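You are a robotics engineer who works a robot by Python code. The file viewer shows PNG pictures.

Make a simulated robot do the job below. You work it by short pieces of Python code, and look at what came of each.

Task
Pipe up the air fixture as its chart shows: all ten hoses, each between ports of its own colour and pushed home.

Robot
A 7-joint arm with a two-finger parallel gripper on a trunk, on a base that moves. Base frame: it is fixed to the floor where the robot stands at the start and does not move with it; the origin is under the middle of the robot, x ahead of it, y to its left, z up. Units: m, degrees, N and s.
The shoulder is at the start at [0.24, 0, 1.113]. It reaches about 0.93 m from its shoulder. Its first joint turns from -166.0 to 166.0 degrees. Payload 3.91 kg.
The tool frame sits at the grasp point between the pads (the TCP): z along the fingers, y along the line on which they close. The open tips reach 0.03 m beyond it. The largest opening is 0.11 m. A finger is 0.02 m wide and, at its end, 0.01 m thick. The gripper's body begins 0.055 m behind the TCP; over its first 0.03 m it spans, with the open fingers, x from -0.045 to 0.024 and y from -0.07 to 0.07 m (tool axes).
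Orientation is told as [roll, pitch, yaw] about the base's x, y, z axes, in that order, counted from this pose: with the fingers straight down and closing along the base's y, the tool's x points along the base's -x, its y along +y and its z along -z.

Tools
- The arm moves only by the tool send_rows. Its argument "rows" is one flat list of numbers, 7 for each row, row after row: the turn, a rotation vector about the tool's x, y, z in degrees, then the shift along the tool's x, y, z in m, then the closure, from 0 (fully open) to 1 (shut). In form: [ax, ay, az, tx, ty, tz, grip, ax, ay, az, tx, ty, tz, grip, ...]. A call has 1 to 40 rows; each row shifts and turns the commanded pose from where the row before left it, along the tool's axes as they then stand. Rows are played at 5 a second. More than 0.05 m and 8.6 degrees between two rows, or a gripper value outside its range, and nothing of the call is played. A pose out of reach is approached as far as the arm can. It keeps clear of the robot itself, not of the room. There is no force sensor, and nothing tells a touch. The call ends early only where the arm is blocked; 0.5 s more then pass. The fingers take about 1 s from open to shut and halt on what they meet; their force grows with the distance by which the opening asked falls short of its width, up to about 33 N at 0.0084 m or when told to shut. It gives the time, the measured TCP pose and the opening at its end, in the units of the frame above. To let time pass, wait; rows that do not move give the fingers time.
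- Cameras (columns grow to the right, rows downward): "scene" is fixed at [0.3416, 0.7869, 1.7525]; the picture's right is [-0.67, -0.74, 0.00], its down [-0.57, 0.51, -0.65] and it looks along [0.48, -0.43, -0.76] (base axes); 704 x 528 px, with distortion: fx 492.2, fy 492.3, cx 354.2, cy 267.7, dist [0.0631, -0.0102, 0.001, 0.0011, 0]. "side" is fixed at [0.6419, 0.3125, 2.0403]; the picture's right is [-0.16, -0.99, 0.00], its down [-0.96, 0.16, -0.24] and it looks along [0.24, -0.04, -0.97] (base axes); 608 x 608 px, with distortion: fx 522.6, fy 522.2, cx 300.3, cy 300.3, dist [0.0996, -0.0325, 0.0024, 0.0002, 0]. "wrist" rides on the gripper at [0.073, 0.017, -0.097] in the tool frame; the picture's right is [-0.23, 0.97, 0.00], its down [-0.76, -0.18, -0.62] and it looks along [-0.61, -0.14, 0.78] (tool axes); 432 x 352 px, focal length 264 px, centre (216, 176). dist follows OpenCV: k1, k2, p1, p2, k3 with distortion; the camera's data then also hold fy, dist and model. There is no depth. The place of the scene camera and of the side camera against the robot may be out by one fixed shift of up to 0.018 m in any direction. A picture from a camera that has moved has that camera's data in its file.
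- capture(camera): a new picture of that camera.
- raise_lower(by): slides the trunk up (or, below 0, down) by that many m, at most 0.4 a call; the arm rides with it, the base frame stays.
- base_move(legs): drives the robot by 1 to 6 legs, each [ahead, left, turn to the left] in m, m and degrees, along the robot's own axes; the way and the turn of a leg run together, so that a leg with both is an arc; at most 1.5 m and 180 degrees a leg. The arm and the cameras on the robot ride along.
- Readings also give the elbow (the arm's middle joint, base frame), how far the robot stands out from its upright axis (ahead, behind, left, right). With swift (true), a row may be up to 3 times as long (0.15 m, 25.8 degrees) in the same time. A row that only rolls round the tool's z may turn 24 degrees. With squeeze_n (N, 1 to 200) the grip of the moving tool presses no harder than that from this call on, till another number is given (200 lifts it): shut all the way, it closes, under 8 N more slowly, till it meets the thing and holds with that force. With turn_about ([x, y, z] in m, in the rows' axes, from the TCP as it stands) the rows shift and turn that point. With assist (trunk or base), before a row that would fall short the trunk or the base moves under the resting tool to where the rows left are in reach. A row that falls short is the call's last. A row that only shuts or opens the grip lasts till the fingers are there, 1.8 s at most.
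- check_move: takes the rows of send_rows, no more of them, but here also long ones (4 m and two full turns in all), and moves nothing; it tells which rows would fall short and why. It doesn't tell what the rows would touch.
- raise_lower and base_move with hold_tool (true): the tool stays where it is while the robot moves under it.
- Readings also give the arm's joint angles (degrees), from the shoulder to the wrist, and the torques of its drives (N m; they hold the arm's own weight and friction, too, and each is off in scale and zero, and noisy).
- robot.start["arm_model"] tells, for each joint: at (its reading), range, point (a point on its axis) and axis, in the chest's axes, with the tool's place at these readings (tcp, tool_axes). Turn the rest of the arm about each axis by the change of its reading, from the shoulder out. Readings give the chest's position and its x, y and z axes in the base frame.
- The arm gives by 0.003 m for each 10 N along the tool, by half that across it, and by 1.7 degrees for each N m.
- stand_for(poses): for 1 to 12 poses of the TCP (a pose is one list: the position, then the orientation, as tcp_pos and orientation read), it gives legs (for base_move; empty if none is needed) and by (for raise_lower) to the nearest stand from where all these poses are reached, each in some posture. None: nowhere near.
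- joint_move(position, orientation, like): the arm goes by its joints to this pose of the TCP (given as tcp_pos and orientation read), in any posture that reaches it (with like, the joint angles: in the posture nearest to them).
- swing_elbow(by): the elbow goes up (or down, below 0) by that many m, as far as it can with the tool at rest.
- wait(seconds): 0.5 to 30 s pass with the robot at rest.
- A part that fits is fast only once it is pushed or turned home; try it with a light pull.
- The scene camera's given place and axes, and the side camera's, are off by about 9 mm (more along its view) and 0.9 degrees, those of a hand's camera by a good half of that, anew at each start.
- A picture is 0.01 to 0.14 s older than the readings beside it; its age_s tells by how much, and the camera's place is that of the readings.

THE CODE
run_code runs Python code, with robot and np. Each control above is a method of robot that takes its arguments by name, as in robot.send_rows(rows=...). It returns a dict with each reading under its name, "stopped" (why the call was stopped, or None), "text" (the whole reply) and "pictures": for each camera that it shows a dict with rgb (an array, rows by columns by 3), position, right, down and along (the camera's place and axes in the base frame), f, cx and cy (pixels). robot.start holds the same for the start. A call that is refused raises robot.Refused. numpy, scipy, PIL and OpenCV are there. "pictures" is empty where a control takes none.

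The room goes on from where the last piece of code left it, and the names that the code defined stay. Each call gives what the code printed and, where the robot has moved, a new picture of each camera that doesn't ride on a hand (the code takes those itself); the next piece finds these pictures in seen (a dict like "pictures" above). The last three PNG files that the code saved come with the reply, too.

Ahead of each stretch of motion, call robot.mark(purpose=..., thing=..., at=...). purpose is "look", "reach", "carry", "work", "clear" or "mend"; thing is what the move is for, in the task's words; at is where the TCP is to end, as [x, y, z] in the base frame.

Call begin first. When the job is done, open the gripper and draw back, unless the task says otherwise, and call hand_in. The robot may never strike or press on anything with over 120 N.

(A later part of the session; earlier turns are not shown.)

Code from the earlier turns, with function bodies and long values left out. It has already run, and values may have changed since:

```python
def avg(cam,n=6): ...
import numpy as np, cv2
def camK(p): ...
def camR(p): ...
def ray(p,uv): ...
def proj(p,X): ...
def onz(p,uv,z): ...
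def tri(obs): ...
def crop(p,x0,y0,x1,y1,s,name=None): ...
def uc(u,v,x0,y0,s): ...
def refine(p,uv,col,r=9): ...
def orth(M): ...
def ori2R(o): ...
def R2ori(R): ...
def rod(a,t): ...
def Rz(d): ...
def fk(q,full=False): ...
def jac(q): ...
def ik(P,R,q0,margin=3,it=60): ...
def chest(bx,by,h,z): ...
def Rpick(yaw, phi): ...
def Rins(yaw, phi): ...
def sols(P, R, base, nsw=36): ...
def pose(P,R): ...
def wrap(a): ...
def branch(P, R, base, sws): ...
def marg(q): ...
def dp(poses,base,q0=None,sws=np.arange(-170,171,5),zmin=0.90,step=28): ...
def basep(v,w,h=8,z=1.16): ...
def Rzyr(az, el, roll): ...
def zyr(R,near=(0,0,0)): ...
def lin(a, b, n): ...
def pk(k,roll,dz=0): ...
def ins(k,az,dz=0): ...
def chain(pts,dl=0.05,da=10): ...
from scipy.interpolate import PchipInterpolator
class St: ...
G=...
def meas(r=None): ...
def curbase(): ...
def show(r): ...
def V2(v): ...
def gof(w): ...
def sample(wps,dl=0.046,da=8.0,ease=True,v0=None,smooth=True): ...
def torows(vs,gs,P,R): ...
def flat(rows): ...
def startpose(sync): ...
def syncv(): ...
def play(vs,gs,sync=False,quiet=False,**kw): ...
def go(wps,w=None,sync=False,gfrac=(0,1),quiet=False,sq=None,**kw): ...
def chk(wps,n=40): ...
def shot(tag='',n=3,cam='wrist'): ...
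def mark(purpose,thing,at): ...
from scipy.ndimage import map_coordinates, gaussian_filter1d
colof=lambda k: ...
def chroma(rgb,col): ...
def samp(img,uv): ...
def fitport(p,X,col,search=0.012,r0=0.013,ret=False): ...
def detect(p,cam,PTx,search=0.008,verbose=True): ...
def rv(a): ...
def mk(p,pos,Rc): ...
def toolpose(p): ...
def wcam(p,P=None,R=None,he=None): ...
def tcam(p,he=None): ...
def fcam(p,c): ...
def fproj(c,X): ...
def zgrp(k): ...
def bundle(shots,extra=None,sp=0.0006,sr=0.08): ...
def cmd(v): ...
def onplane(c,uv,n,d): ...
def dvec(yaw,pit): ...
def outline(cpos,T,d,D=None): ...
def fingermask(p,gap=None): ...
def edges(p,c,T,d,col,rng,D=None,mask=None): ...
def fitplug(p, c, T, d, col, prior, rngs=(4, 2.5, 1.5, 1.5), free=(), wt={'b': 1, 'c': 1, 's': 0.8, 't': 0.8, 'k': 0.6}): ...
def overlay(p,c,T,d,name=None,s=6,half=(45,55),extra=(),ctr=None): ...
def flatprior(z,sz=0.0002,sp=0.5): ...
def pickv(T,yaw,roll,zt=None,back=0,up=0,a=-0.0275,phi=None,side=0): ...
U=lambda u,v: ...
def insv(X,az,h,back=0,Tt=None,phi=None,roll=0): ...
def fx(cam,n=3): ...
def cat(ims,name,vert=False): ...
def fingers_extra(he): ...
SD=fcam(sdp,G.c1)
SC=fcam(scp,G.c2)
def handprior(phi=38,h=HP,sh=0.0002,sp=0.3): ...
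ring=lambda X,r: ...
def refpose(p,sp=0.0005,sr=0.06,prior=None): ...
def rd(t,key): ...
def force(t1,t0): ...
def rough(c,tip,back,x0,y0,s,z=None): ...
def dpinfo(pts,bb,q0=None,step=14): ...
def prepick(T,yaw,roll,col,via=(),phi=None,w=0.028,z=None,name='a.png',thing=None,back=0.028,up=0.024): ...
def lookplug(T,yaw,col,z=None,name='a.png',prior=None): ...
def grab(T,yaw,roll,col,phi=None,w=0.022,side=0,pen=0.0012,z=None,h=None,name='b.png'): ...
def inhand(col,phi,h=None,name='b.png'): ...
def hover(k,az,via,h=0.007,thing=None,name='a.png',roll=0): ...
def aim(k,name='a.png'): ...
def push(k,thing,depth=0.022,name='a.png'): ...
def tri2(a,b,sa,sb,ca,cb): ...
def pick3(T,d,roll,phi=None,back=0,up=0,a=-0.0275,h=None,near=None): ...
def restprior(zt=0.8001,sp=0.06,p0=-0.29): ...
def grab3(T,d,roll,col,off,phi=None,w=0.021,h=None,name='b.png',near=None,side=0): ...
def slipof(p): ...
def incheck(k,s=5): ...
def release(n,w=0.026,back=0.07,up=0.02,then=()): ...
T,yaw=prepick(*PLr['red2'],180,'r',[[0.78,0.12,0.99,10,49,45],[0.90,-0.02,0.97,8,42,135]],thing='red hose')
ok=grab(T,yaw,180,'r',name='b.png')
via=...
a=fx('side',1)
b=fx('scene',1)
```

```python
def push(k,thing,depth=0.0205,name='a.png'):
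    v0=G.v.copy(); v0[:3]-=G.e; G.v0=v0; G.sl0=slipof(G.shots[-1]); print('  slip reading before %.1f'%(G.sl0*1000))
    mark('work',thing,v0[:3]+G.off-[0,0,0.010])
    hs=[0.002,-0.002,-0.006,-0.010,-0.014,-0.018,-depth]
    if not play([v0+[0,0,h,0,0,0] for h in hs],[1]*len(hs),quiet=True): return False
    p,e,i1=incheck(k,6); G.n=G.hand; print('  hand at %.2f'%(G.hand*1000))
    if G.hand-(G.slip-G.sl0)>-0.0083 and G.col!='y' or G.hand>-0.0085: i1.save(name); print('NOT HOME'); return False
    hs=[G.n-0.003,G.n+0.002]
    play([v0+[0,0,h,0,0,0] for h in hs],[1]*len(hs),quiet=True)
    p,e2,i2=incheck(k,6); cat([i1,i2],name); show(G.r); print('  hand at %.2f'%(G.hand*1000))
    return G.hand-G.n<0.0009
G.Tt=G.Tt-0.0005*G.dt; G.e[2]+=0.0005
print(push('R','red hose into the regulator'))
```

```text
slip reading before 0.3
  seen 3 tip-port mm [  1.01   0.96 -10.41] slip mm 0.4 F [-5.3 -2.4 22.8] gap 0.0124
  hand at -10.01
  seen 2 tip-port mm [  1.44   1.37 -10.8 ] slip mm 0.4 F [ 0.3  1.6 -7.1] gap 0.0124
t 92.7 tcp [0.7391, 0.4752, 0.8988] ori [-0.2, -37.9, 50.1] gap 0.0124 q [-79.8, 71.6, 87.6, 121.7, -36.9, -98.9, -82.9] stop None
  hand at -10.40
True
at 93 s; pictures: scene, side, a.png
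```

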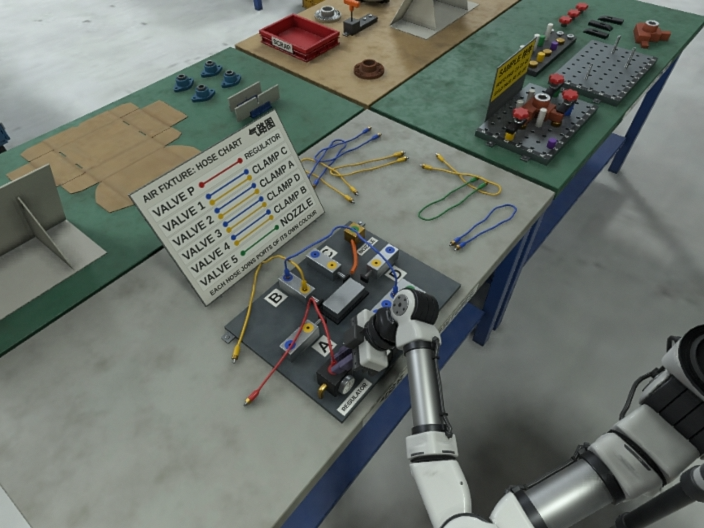

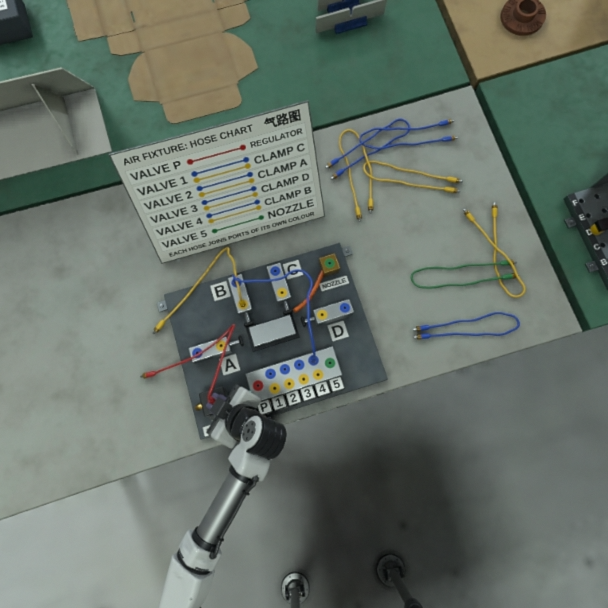

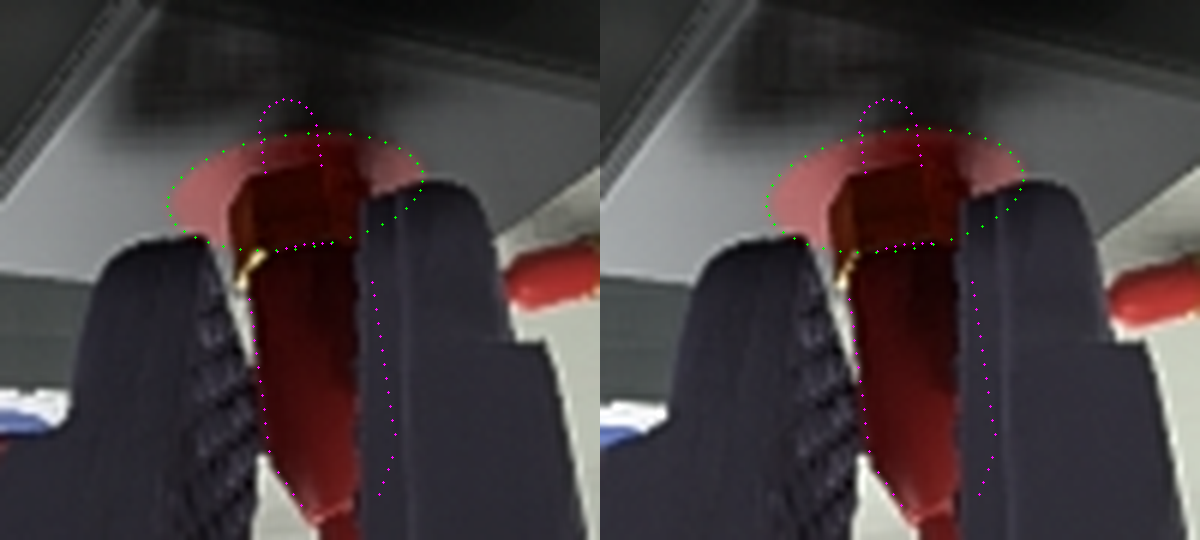

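```python
mark('clear','red hose at the regulator',G.v0[:3]+[-0.03,-0.03,0.07])
release(G.n,w=0.026,back=0.06,up=0.03)
a=fx('side',3); b=fx('scene',3)
cat([crop(a,132,355,177,390,18),crop(b,232,378,277,413,18)],'a.png')
```

```text
t 94.9 tcp [0.7172, 0.4458, 0.9763] ori [-0.1, -38.4, 50.2] gap 0.0267 q [-78.6, 86.3, 84.3, 128.0, -52.0, -100.9, -93.0] stop None
   rows 6 err mm [ 3.3 -0.5 -0.4] deg [ 0.26 -0.32  0.14]
at 95 s; pictures: scene, side, a.png
```

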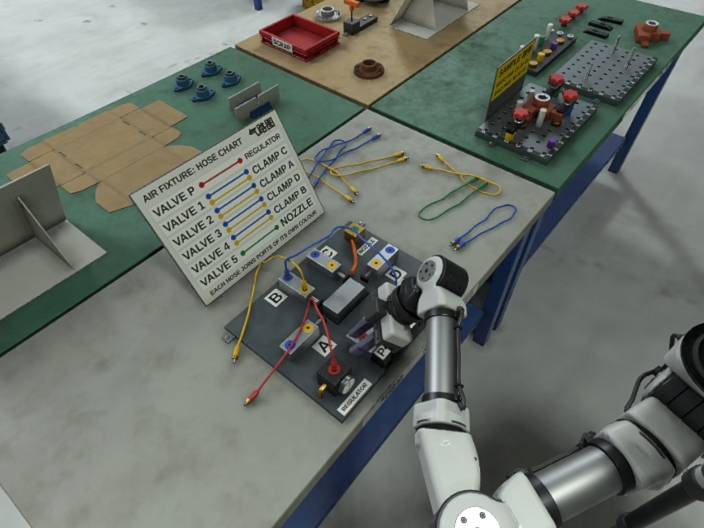

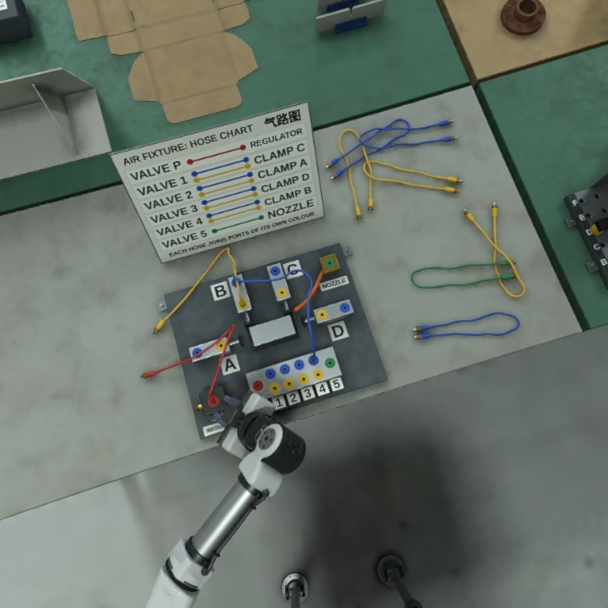

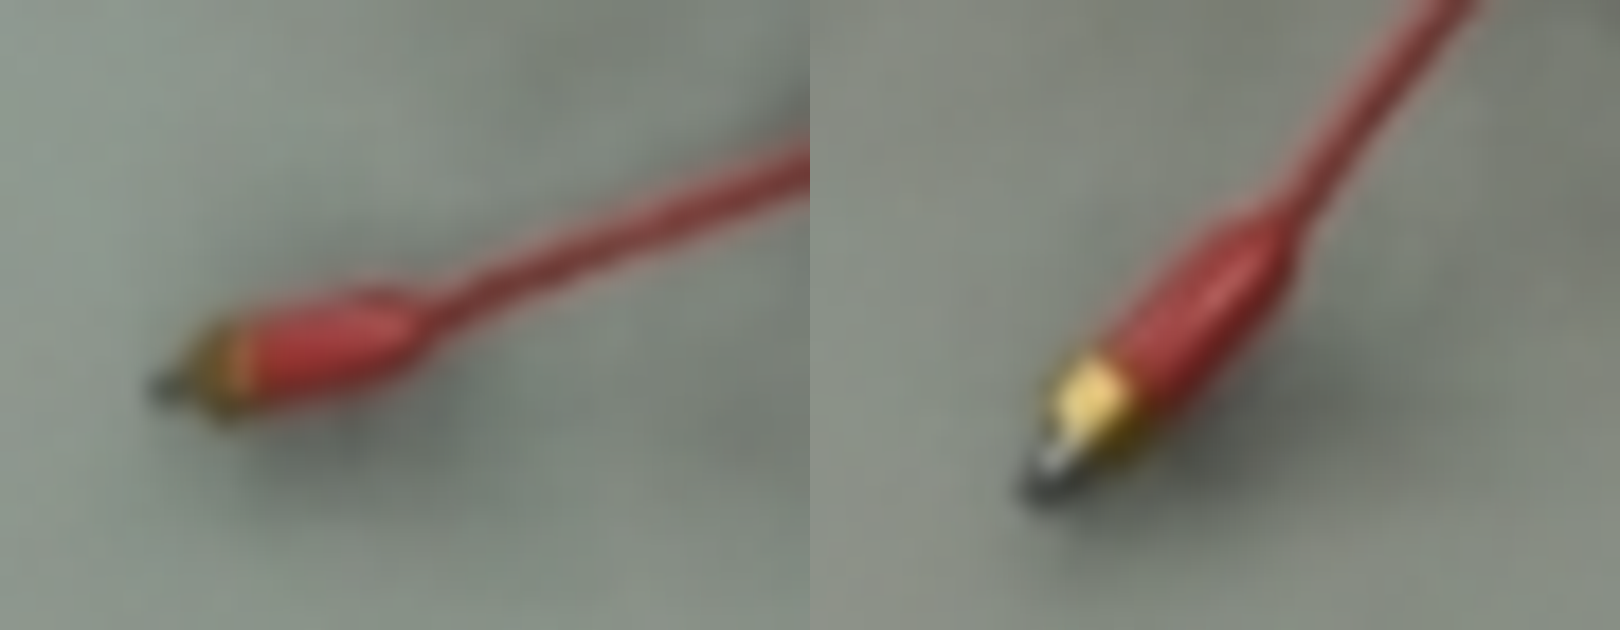

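```python
def tri2(a,b,sa,sb,ca,cb):
    o=[tri([(a,uc(*x,*ca)),(b,uc(*y,*cb))]) for x,y in zip(sa,sb)]
    t,k=o[0][0],o[1][0]; d=t-k
    print('tip',t,'len %.1f yaw %.1f pitch %.1f'%(np.linalg.norm(d)*1000,np.degrees(np.arctan2(d[1],d[0])),np.degrees(np.arcsin(d[2]/np.linalg.norm(d)))),np.round([x[1] for x in o],1).ravel())
    return t,d/np.linalg.norm(d)
T,d=tri2(a,b,[(148,393),(428,318)],[(218,500),(480,218)],(132,355,18),(232,378,18))
def tipz(d):
    # height of the tip of a plug that rests on its collar's edge or its tip
    s=-d[2]; c=np.hypot(d[0],d[1]); return 0.8001+max(0.0062*c-0.010*s,0.0027-0.0027*s)
def restprior(d0,sp=0.04,dz=0): return lambda tt,dd:np.array([(tt[2]-tipz(dd)-dz)/0.0004,(dd[2]-d0[2])/sp])
def prepick3(T,d,roll,col,via,thing,phi=None,w=0.026,dz=0,near=None,name='a.png',back=0.024,up=0.022):
    v=cmd(pick3(T,d,roll,phi,back=back,up=up,near=near)); v1=cmd(pick3(T,d,roll,phi,back=back+0.025,up=up+0.04,near=near))
    mark('reach',thing,pick3(T,d,roll,phi))
    if not go(list(via)+[v1,v],w=w): return None
    return look3(T,d,col,dz,name)
def look3(T,d,col,dz=0,name='a.png',prior=None):
    p=shot('pre'); c=wcam(p); best=None; l=np.cross([0,0,1.],d); l/=np.linalg.norm(l); prior=prior or restprior(d,dz=dz)
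    for dy,da in [(0,0),(0.002,0),(-0.002,0),(0,0.002),(0,-0.002),(0.004,0),(-0.004,0),(0.003,0.003),(-0.003,0.003),(0.003,-0.003),(-0.003,-0.003)]:
        t,dd,_,info=fitplug(p,c,T+dy*l+da*d,d,col,prior,rngs=(5,3,1.5,1.5)); n=sum(v[0] for v in info.values())
        if best is None or n>best[0]: best=(n,t,dd,info)
        if n>=46: break
    n,t,dd,info=best
    t2,d2,_,_=fitplug(p,c,t,dd,col,lambda tt,e:np.array([(tt[2]-t[2])/0.01,(e[2]-dd[2])/0.2]),rngs=(1.5,1.5))
    P,R=toolpose(p); G.pre=p; G.preoff=P-G.v[:3]
    print('plug',t,'yaw %.1f pitch %.1f'%(np.degrees(np.arctan2(dd[1],dd[0])),np.degrees(np.arcsin(dd[2]))),info,'| free z %.4f pitch %.1f'%(t2[2],np.degrees(np.arcsin(d2[2]))),'| pose-cmd',(G.preoff*1000).round(1))
    overlay(p,c,t,dd,name,s=4,half=(90,80)); return t,dd
via=[[0.74,0.50,1.02,65,54,60],[0.81,0.56,0.99,90,58,150]]
print(chk(via+[pick3(T,d,180,back=0.05,up=0.06),pick3(T,d,180),pick3(T,d,180,up=0.1),insv(G.X['P'],10,0.06),insv(G.X['P'],10,-0.02)])[0])
G.off=np.array([0.002,-0.001,0.0015])
T,d=prepick3(T,d,180,'r',via,'red hose, free end')
```

```text
tip [0.8433 0.6591 0.8035] len 41.5 yaw 91.8 pitch -18.5 [ 0.1  0.1 -0.1 -0.   0.1  0.1 -0.1 -0. ]
every row is in reach
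t 99.4 tcp [0.846, 0.6073, 0.8679] ori [0.1, 33.4, -88.1] gap 0.0267 q [-55.3, 95.0, 109.2, 68.8, -69.2, -83.4, 70.6] stop None
   rows 21 err mm [ 3.  -0.7  3.1] deg [-0.07 -0.09  0.01]
plug [0.842  0.6599 0.802 ] yaw 92.0 pitch -19.2 {'b': (24, 0.13), 'c': (8, 0.15), 's': (8, 0.15), 't': (9, 0.05), 'k': (7, 0.23)} | free z 0.7997 pitch -17.7 | pose-cmd [ 3.4 -0.9  3.1]
at 99 s; pictures: scene, side, a.png
```

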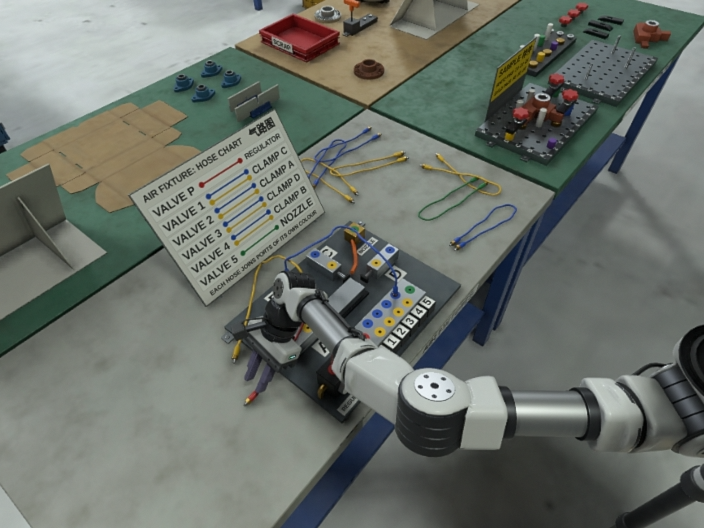

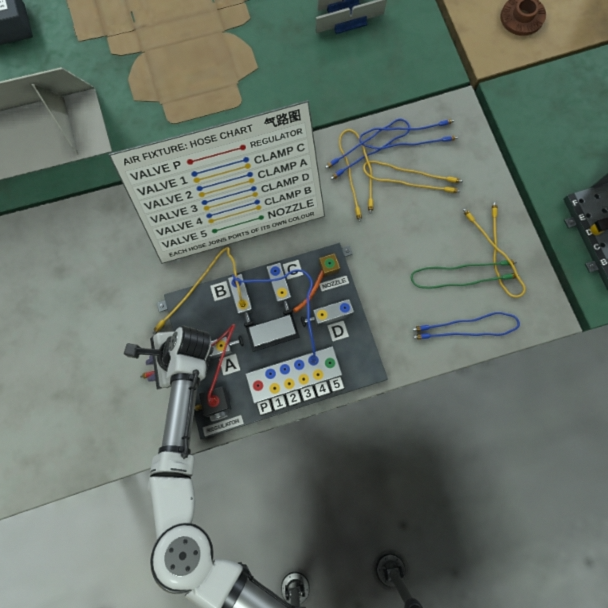

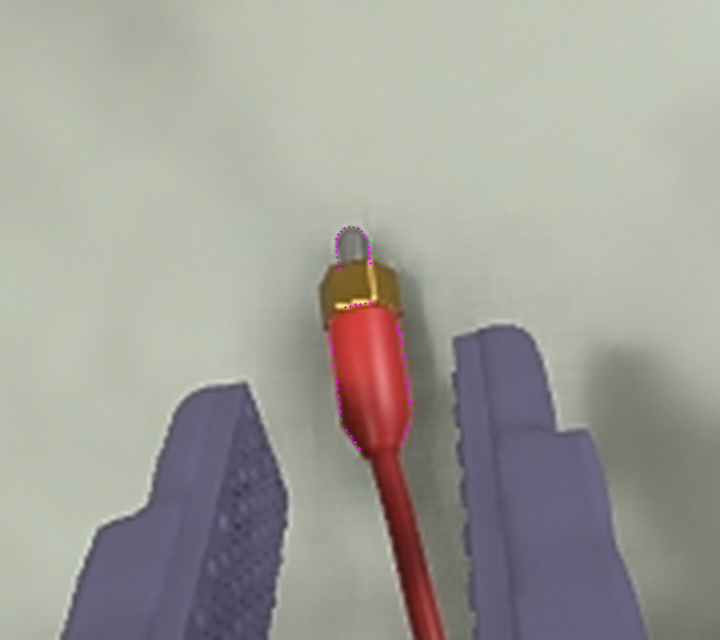

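```python
t0=T+[0,0,0.0005]
ok=grab3(t0,d,180,'r',np.array([0.0032,-0.0009,0.0027]),h=0.008,name=None)
if ok:
    G.off=np.array([0.002,-0.0005,0.001])
    via=[G.v+[0,-0.005,0.06,0,0,0],[0.77,0.55,1.02,62,52,120],[0.72,0.43,1.02,30,52,35],cmd(insv(G.X['P'],15,0.07,back=0.01))]
    p=hover('P',15,via,thing='red hose to valve P')
    a=fx('side',1); b=fx('scene',1)
    cat([crop(a,120,270,360,450,3.5),crop(b,205,250,450,430,3.5)],'b.png')
```

```text
t 101.3 tcp [0.8441, 0.6236, 0.8349] ori [0.1, 32.7, -88.1] gap 0.0125 q [-55.5, 91.7, 110.0, 65.6, -67.5, -80.5, 72.2] stop None
   rows 6 err mm [ 4.  -0.5  2.6] deg [-0.14 -0.09 -0.14]
h by pose 7.76
in hand [13.0118 -0.1785 47.1928] a 27.3 dy -0.014 {'b': (0, None), 'c': (3, 0.01), 's': (6, 0.14), 't': (9, -0.05), 'k': (7, 0.2)} gap 0.0125 pose-cmd [ 4.1 -0.5  3.1] corner z 0.8043
free h 4.49 phi 40.3 {'b': (0, None), 'c': (3, -0.02), 's': (6, 0.06), 't': (9, 0.04), 'k': (7, 0.03)}
t 106.0 tcp [0.7525, 0.3855, 0.9018] ori [-0.2, -38.3, 15.1] gap 0.0125 q [-80.9, 74.5, 90.8, 128.1, -43.8, -79.9, -61.7] stop None
   rows 21 err mm [ 2.   0.3 -2. ] deg [-0.07 -0.33 -0.02]
seen {'P': (69, np.float64(11.79)), '1b': (72, np.float64(11.68)), '2b': (72, np.float64(11.83)), '3b': (69, np.float64(12.07)), '1y': (72, np.float64(11.81)), '2y': (72, np.float64(11.92)), 'R': (47, np.float64(12.2)), 'Ab': (38, np.float64(12.5)), 'Ay': (48, np.float64(12.34)), 'Cy': (33, np.float64(12.74)), 'Dy': (39, np.float64(12.46))} pose corr [ 1.3 -0.1  0.1] pose-cmd [ 3.4 -0.5 -1.3]
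tip-port mm [ 1.62 -0.08  4.83] slip [-0.07  0.18 -0.25] {'b': (0, None), 'c': (2, 0.02), 's': (9, 0.25), 't': (9, -0.1), 'k': (7, 0.2)}
at 106 s; pictures: scene, side, a.png, b.png
```

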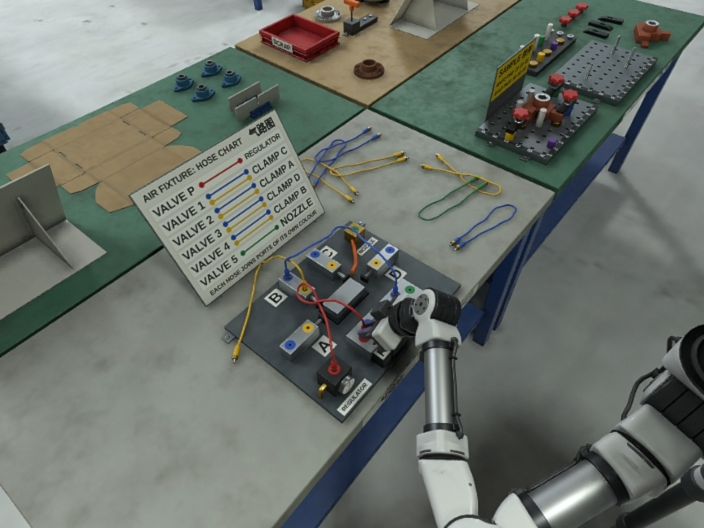

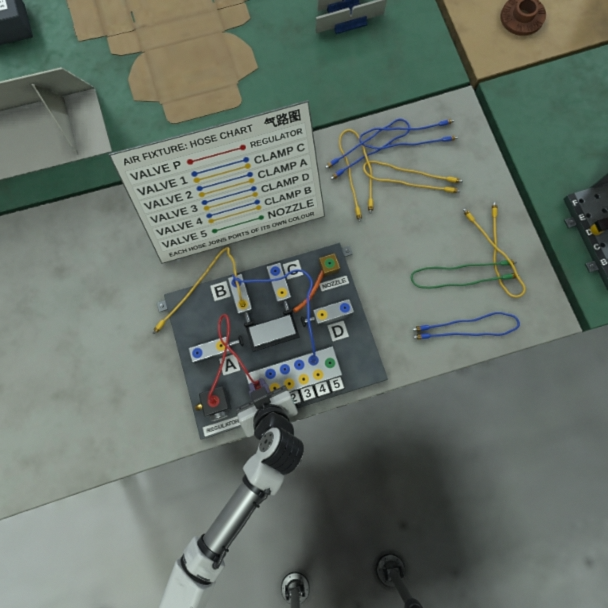

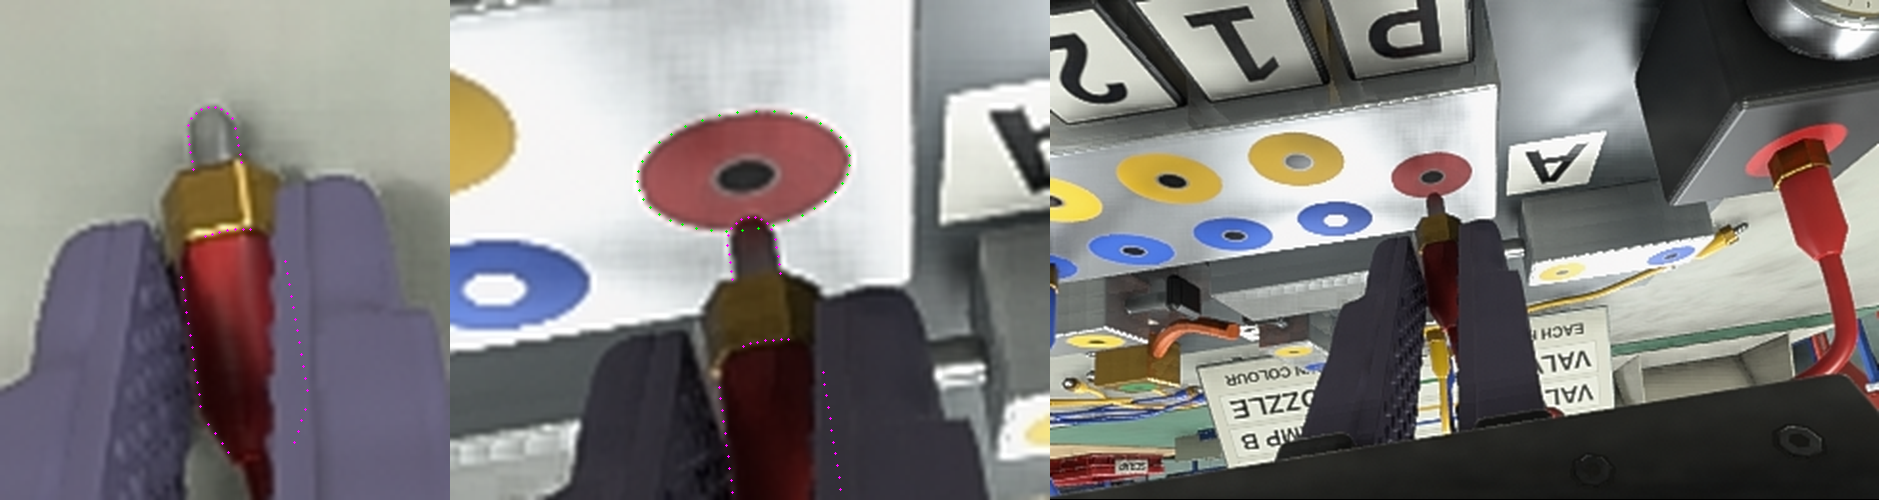

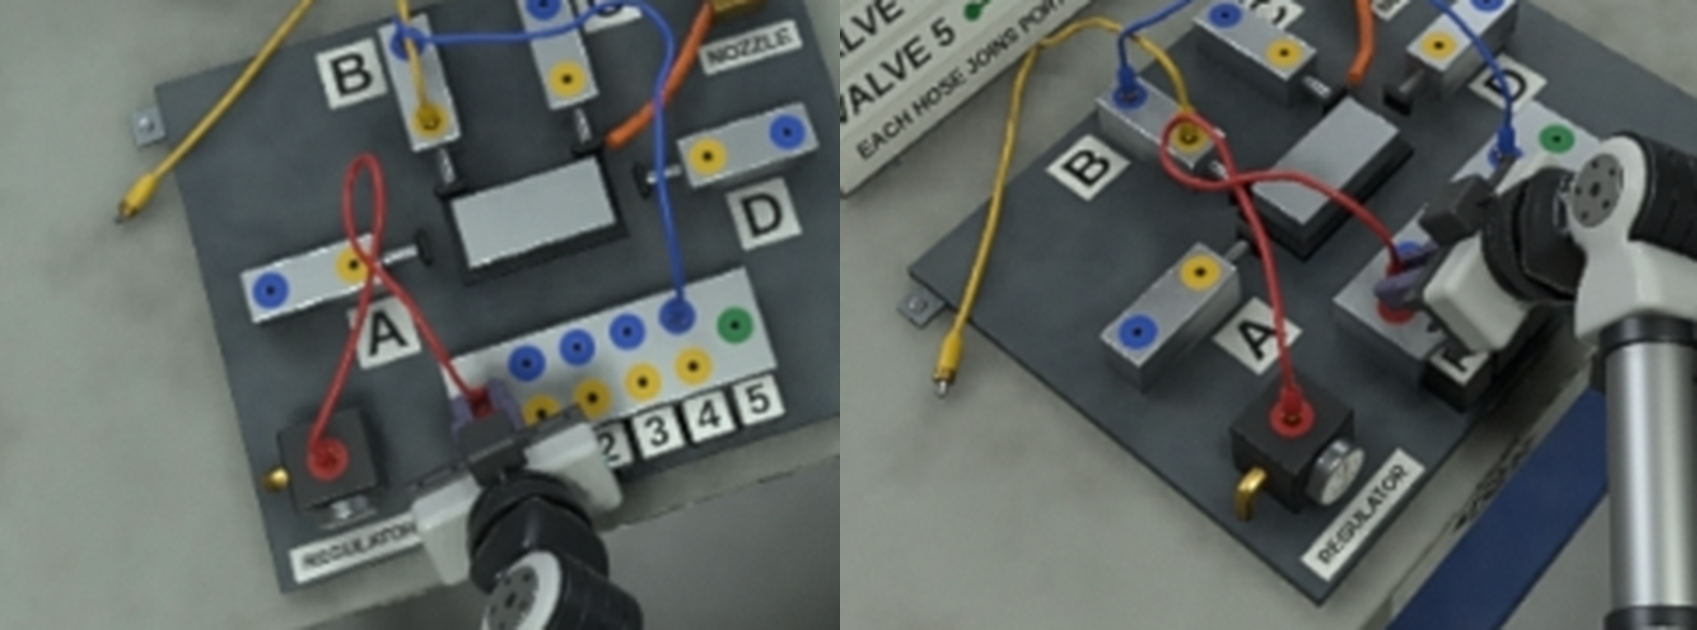

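```python
G.done={'Bb','By','4b','R'}
_detect=detect
def detect2(p,k,search=0.004):
    _detect(p,wcam(p),{a:x for a,x in G.X.items() if a==k or (a not in G.done and np.linalg.norm(x-p['position'])<0.26)},search,verbose=False)
    p['obs']={a:o for a,o in p['obs'].items() if a==k or o['n']>=50}
def detect(p,c,X,search,verbose=False): detect2(p,p['tag'].replace('hov','').replace('in',''),search)
detect2(p,'P'); P,R=refpose(p); print(list(p['obs']),(P+R@G.Tt-G.X['P'])*1000,(P-toolpose(p)[0])*1000)
G.e=P+R@G.Tt-G.X['P']
print(push('P','red hose into valve P'))
```

```text
['P', '1b', '2b', '3b', '1y', '2y'] [ 1.5006 -0.0566  4.9033] [ 1.2335 -0.0908  0.2123]
  slip reading before -0.4
  seen 6 tip-port mm [ 0.18  0.17 -9.52] slip mm -0.4 F [-6.4 -0.  20.5] gap 0.0125
  hand at -9.92
  seen 6 tip-port mm [ 0.33  0.13 -8.03] slip mm -0.4 F [  2.5   2.6 -11.6] gap 0.0125
t 108.4 tcp [0.7523, 0.3846, 0.8877] ori [-0.1, -37.9, 15.0] gap 0.0125 q [-81.1, 73.2, 92.1, 127.8, -42.3, -79.7, -61.3] stop None
  hand at -8.43
False
at 108 s; pictures: scene, side, a.png
```

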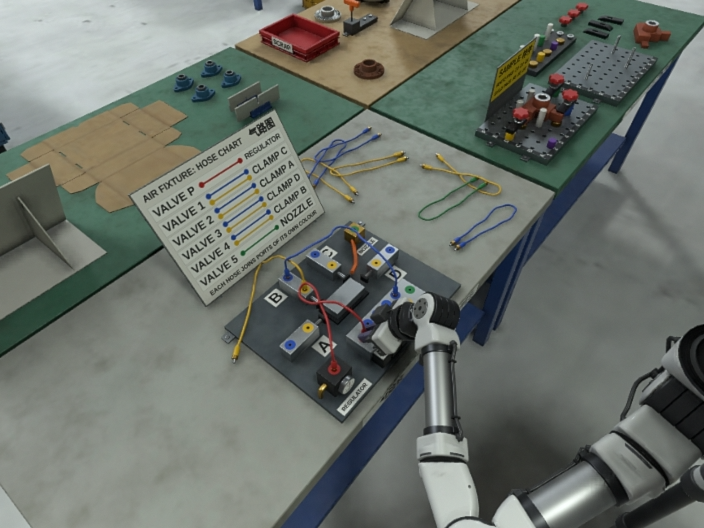

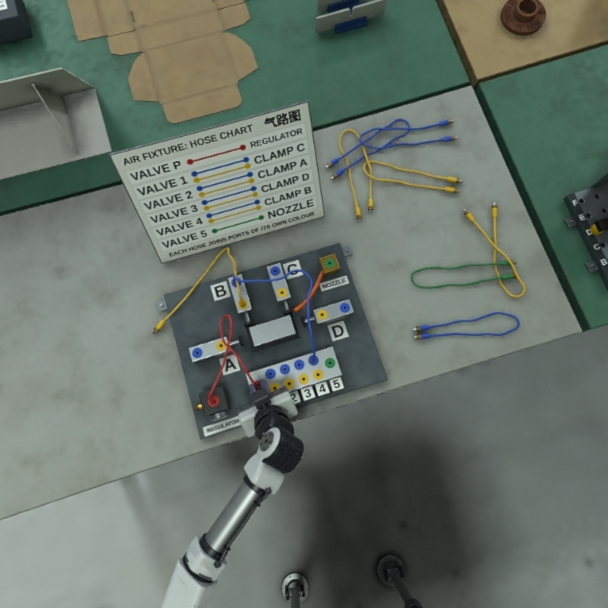

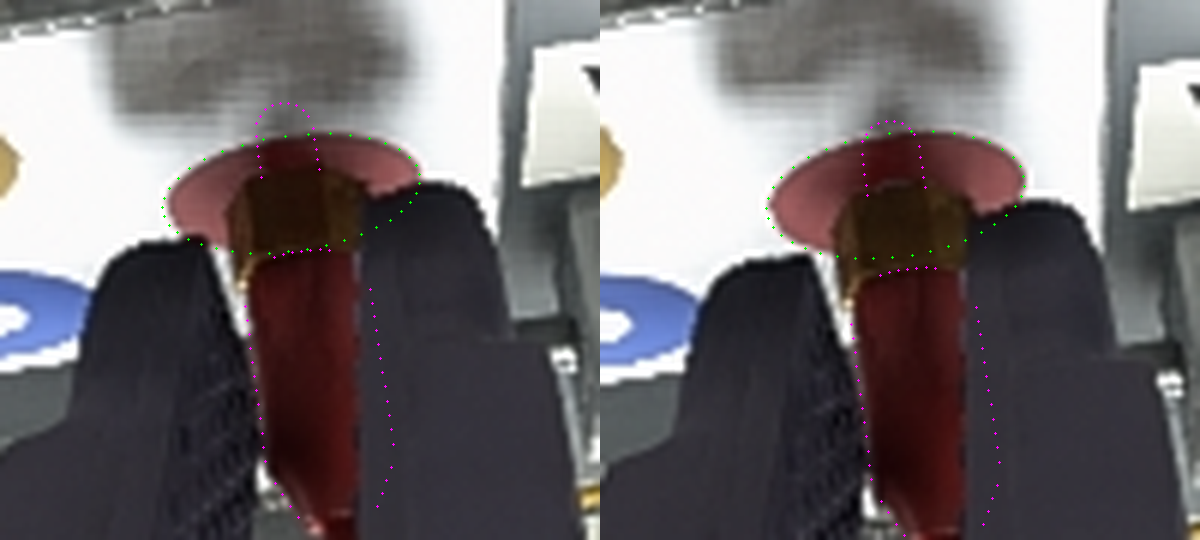

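```python
v0=G.v0
play([v0+[0,0,-0.0059,0,0,0]],[1],quiet=True); p,e,i1=incheck('P',5); print(G.hand)
hs=[-0.010,-0.014,-0.018,-0.021]; play([v0+[0,0,h,0,0,0] for h in hs],[1]*len(hs),quiet=True); p,e,i2=incheck('P',5); print(G.hand)
cat([i1,i2],'a.png')
```

```text
seen 6 tip-port mm [ 0.56 -0.03 -2.58] slip mm -0.4 F [ 0.1  2.2 -1.3] gap 0.0125
-0.002975035484928723
  seen 6 tip-port mm [ 0.4   0.14 -9.54] slip mm -0.5 F [-3.8 -0.2 16.4] gap 0.0125
-0.010042377298035365
at 110 s; pictures: scene, side, a.png
```

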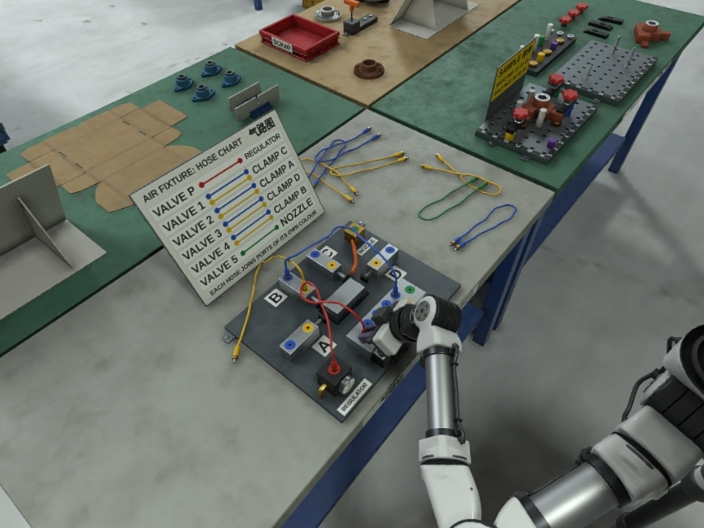

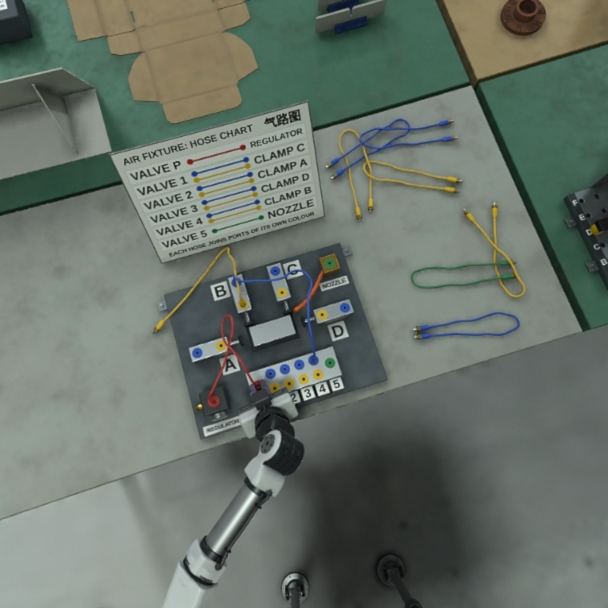

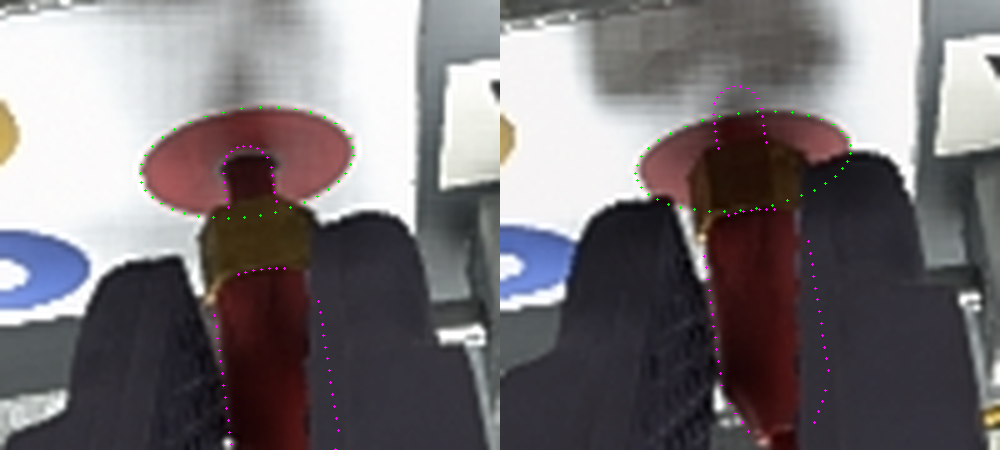

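```python
G.n=G.hand-0.003
play([v0+[0,0,h,0,0,0] for h in (G.n-0.003,G.n+0.0015)],[1,1],quiet=True); p,e,i2=incheck('P',6); print(G.hand); i2.save('a.png')
def push(k,thing,depth=0.0205,name='a.png'):
    hp=G.shots[-1]; bias=float(np.clip((hp['pose'][0]-G.v[:3])[2]-0.002,-0.0035,0.001))
    v0=G.v.copy(); v0[:3]-=G.e; v0[2]+=bias; G.v0=v0; G.sl0=slipof(hp); print('  slip reading before %.1f bias %.1f'%(G.sl0*1000,bias*1000))
    mark('work',thing,v0[:3]+G.off-[0,0,0.010])
    hs=[0.002,-0.002,-0.006,-0.010,-0.014,-0.018,-depth]
    if not play([v0+[0,0,h,0,0,0] for h in hs],[1]*len(hs),quiet=True): return False
    p,e,i1=incheck(k,6); G.n=G.hand; print('  hand at %.2f'%(G.hand*1000))
    if G.hand-(G.slip-G.sl0)>-0.0083 and G.col!='y' or G.hand>-0.0085: i1.save(name); print('NOT HOME'); return False
    hs=[G.n-0.003,G.n+0.0018]
    play([v0+[0,0,h,0,0,0] for h in hs],[1]*len(hs),quiet=True)
    p,e2,i2=incheck(k,6); cat([i1,i2],name); show(G.r); print('  hand at %.2f'%(G.hand*1000))
    ok=G.hand-G.n<0.0009
    if ok: G.done.add(k)
    return ok
if G.hand<-0.0093:
    G.done.add('P'); mark('clear','red hose at valve P',G.v0[:3]+[-0.04,-0.01,0.07]); release(G.n,w=0.025,back=0.06,up=0.02)
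a=fx('side',3); b=fx('scene',3)
crop(a,315,105,535,345,4.5,'b.png')
```

```text
seen 6 tip-port mm [ 0.14  0.16 -9.47] slip mm -0.4 F [ 0.6  0.9 -5.4] gap 0.0125
-0.009870818654320268
t 112.8 tcp [0.7159, 0.3749, 0.9531] ori [-0.2, -38.0, 15.0] gap 0.0243 q [-82.8, 78.0, 83.9, 135.5, -51.4, -86.2, -63.7] stop None
   rows 6 err mm [ 2.5 -0.8  0. ] deg [-0.15 -0.04 -0.12]
at 113 s; pictures: scene, side, a.png, b.png
```

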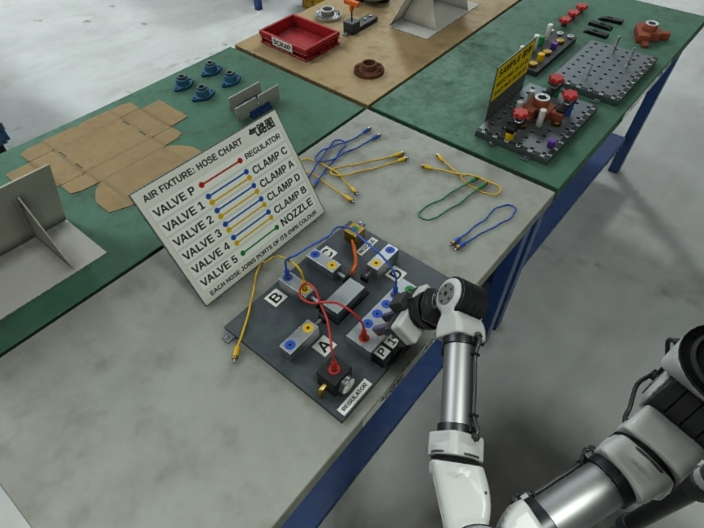

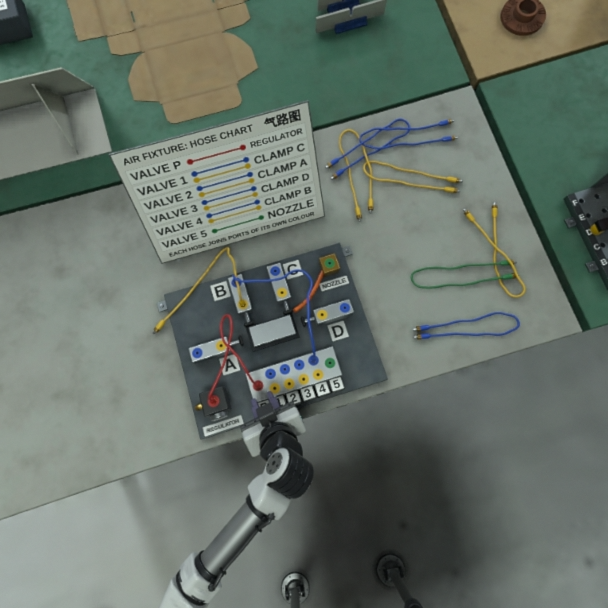

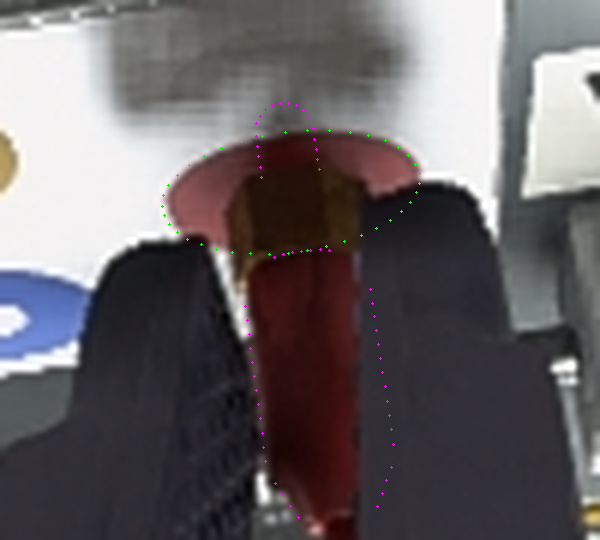

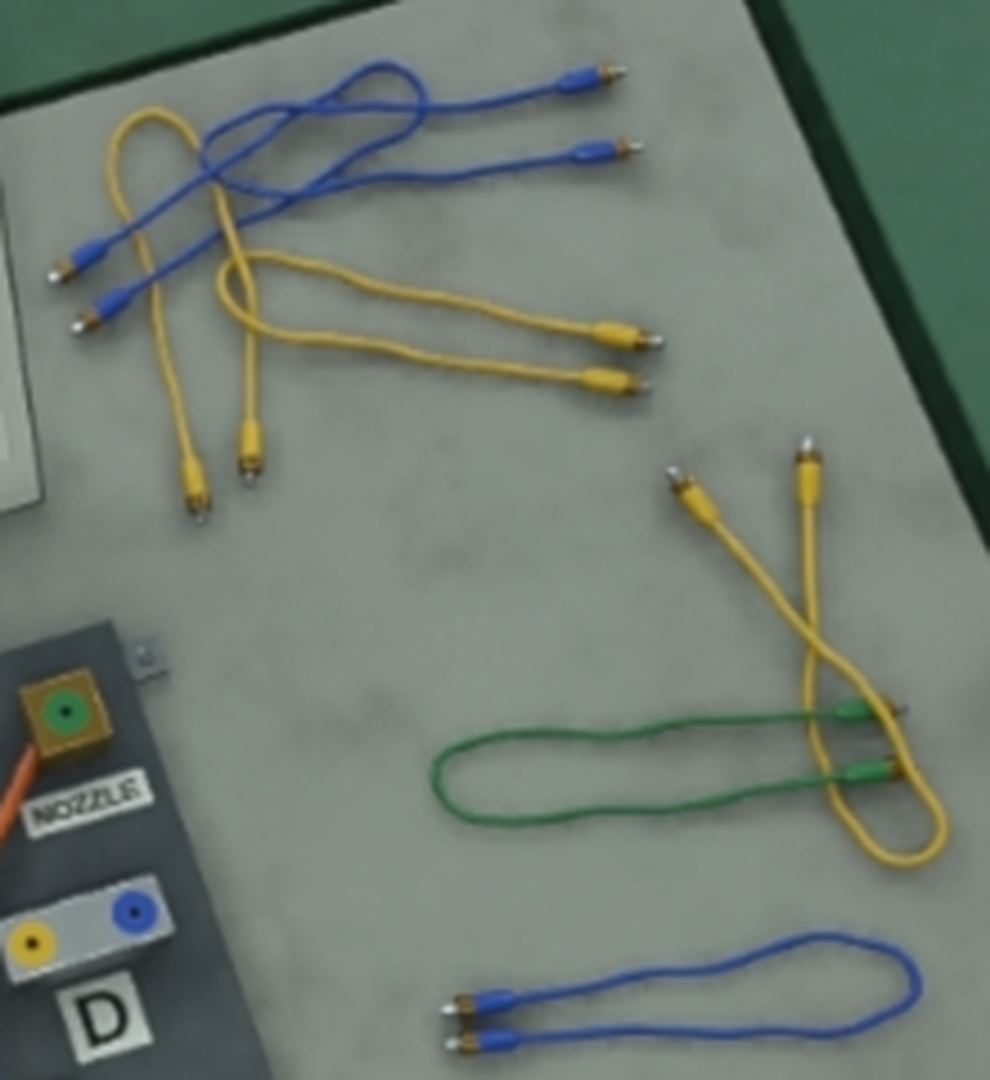

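```python
def dens(P,n=150):
    P=np.array(P,float); s=np.r_[0,np.cumsum(np.linalg.norm(np.diff(P,axis=0),axis=1))]; return PchipInterpolator(s,P)(np.linspace(0,s[-1],n))
def curve3(pa,pb,ca,cb,n=120):
    A=dens([uc(*x,*ca) for x in pa],n); B=dens([uc(*x,*cb) for x in pb],n); ra=ray(SD,A); rb=ray(SC,B); w=SC['position']-SD['position']
    N=np.cross(ra[:,None],rb[None]); C=np.abs(N@w)/np.linalg.norm(N,axis=2)+0.0002
    D=np.full((n+1,n+1),1e9); D[0,0]=0
    for i in range(n):
        for j in range(n): D[i+1,j+1]=C[i,j]+min(D[i,j],D[i,j+1]+0.0005,D[i+1,j]+0.0005)
    i=j=n; out=[]
    while i>0 and j>0:
        out.append(tri([(SD,A[i-1]),(SC,B[j-1])])[0]); k=np.argmin([D[i-1,j-1],D[i-1,j]+0.0005,D[i,j-1]+0.0005]); i,j=[(i-1,j-1),(i-1,j),(i,j-1)][k]
    return gaussian_filter1d(np.array(out[::-1]),2,axis=0,mode='nearest')
HB=curve3([(405,145),(420,143),(470,145),(530,138),(580,120),(620,105),(650,112),(670,145),(663,195),(662,260),(670,330),(680,400),(680,415)],
 [(285,215),(320,188),(380,155),(430,125),(465,97),(495,97),(540,120),(580,165),(625,205),(660,250),(668,300)],(120,240,3.5),(205,200,3.5))
print(HB[::10].round(3))
FR=Rz(8); FO_=G.X['P']
def box(c,hx,hy,z1): return (np.array(c,float),hx,hy,z1)
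def pf(k): return (FR.T@(G.X[k]-FO_))[:2]
BOX=[box((pf('P')+pf('5'))/2,0.036,0.105,0.8526),box((pf('P')+pf('5'))/2+[-0.052,0],0.017,0.102,0.851),box(pf('R'),0.028,0.028,0.8645),box(pf('N'),0.02,0.02,0.848),box((0.113,-0.068),0.028,0.053,0.842)]
for s in 'AD': BOX.append(box((pf(s+'b')+pf(s+'y'))/2,0.016,0.044,0.8484))
for s in 'BC': BOX.append(box((pf(s+'b')+pf(s+'y'))/2,0.044,0.016,0.8484))
BOX.append(box((0.103,-0.085),0.179,0.226,0.810))
def grid(x,y,z,st=0.006):
    a=[np.linspace(p[0],p[1],max(2,int((p[1]-p[0])/st)+1)) for p in (x,y,z)]; P=np.stack(np.meshgrid(*a,indexing='ij'),-1)
    m=np.zeros(P.shape[:3],bool); m[[0,-1]]=1; m[:,[0,-1]]=1; m[:,:,[0,-1]]=1; return P[m]
def handpts(gap=0.0125):
    g=gap/2; H={}
    H['fing']=np.vstack([grid((-0.01,0.01),sorted((s*g,s*(g+0.0105))),(0.003,0.0305),0.004) for s in (-1,1)]+[grid((-0.012,0.012),sorted((s*g,s*(g+0.016))),(-0.042,0.003),0.004) for s in (-1,1)])
    H['body']=np.vstack([grid((-0.03,0.026),(-0.07,0.07),(-0.115,-0.055)),grid((-0.048,0),(-0.024,0.024),(-0.125,-0.06)),grid((-0.015,0.022),(-g-0.025,g+0.025),(-0.055,-0.04))])
    H['cam']=grid((0.055,0.1),(-0.003,0.04),(-0.135,-0.085))
    t=np.linspace(0,2*np.pi,40); H['wrist']=np.array([[0.05*np.cos(a),0.05*np.sin(a),z] for a in t for z in np.arange(-0.255,-0.11,0.01)])
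    return H
def clear(v,gap=0.0125,hoses=(),skip=()):
    P,R=V2(v); out={}
    for nm,pts in handpts(gap).items():
        W=pts@R.T+P; L=(W-FO_)@FR; best=(W[:,2].min()-0.8,'bench')
        for i,(c,hx,hy,z1) in enumerate(BOX):
            d=np.c_[np.abs(L[:,0]-c[0])-hx,np.abs(L[:,1]-c[1])-hy,W[:,2]-z1]; dd=(np.linalg.norm(np.maximum(d,0),axis=1)+np.minimum(d.max(1),0)).min()
            if dd<best[0]: best=(dd,'box%d'%i)
        for k in G.done:
            if k in skip: continue
            d=np.c_[np.linalg.norm(W[:,:2]-G.X[k][:2],axis=1)-0.007,W[:,2]-G.X[k][2]-0.033]; dd=(np.linalg.norm(np.maximum(d,0),axis=1)+np.minimum(d.max(1),0)).min()
            if dd<best[0]: best=(dd,k)
        # the chart: a plane leaning back from its foot line
        u=W@FR[:,0]; w=W@FR[:,1]; m=(w>-0.01)&(w<0.45)&(W[:,2]<1.07)
        if m.any():
            dd=((1.185+(W[m,2]-0.8)*0.62-u[m])*0.85).min()
            if dd<best[0]: best=(dd,'chart')
        s='%.0f %s'%(best[0]*1000,best[1])
        for i,h in enumerate(hoses): s+=' h%d:%.0f'%(i,np.linalg.norm(W[::3,None]-h[None,::2],axis=2).min()*1000)
        out[nm]=s
    return out
print('chart foot',FR.T@tri([(SD,(162,263)),(SC,(206,306))])[0],FR.T@tri([(SD,(324,216)),(SC,(324,212))])[0],FR.T@tri([(SD,(308,101)),(SC,(274,110))])[0])
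G.Tt=np.array([0.0115,0,0.0485]); G.phi=38
for k in ('Cb','Cy'):
    for az in (-20,8,35,60,80,100,120): print(k,az,clear(insv(G.X[k],az,-0.01),hoses=[HB]))
```

```text
[[1.004 0.403 0.919]
 [0.993 0.388 0.942]
 [0.985 0.362 0.95 ]
 [0.982 0.334 0.95 ]
 [0.987 0.305 0.942]
 [0.996 0.275 0.937]
 [0.996 0.246 0.925]
 [0.968 0.235 0.927]
 [0.935 0.245 0.942]
 [0.905 0.25  0.942]
 [0.876 0.255 0.943]
 [0.846 0.255 0.94 ]
 [0.821 0.255 0.928]
 [0.81  0.255 0.896]]
chart foot [1.1832 0.4201 0.8023] [ 1.1811 -0.0021  0.8017] [ 1.3364 -0.0054  1.0599]
Cb -20 {'fing': '5 box8 h0:19', 'body': '32 By h0:1', 'cam': '41 By h0:65', 'wrist': '76 By h0:59'}
Cb 8 {'fing': '5 box8 h0:17', 'body': '39 By h0:2', 'cam': '47 box4 h0:28', 'wrist': '102 box4 h0:25'}
Cb 35 {'fing': '5 box8 h0:17', 'body': '53 box8 h0:2', 'cam': '41 box6 h0:3', 'wrist': '95 box6 h0:20'}
Cb 60 {'fing': '5 box8 h0:16', 'body': '55 box8 h0:1', 'cam': '41 box6 h0:25', 'wrist': '101 box6 h0:39'}
Cb 80 {'fing': '5 box8 h0:17', 'body': '63 box8 h0:1', 'cam': '41 box3 h0:41', 'wrist': '96 box3 h0:59'}
Cb 100 {'fing': '5 box8 h0:22', 'body': '71 box8 h0:2', 'cam': '41 box3 h0:64', 'wrist': '96 box3 h0:77'}
Cb 120 {'fing': '5 box8 h0:34', 'body': '65 box3 h0:13', 'cam': '46 box3 h0:90', 'wrist': '102 box3 h0:94'}
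Cy -20 {'fing': '5 box8 h0:42', 'body': '40 By h0:2', 'cam': '42 box0 h0:88', 'wrist': '92 4b h0:57'}
Cy 8 {'fing': '5 box8 h0:38', 'body': '59 box6 h0:1', 'cam': '21 4b h0:21', 'wrist': '71 4b h0:23'}
Cy 35 {'fing': '5 box8 h0:28', 'body': '57 box6 h0:1', 'cam': '18 4b h0:3', 'wrist': '78 4b h0:25'}
Cy 60 {'fing': '5 box8 h0:21', 'body': '58 box6 h0:2', 'cam': '41 box6 h0:43', 'wrist': '95 box6 h0:48'}
Cy 80 {'fing': '5 box8 h0:13', 'body': '56 box6 h0:1', 'cam': '41 box6 h0:57', 'wrist': '97 box6 h0:62'}
Cy 100 {'fing': '5 box8 h0:12', 'body': '63 box6 h0:3', 'cam': '42 box3 h0:57', 'wrist': '96 box3 h0:71'}
Cy 120 {'fing': '5 box8 h0:15', 'body': '61 box8 h0:1', 'cam': '41 box3 h0:62', 'wrist': '96 box3 h0:81'}
at 113 s; pictures: none, as the robot has not moved
```

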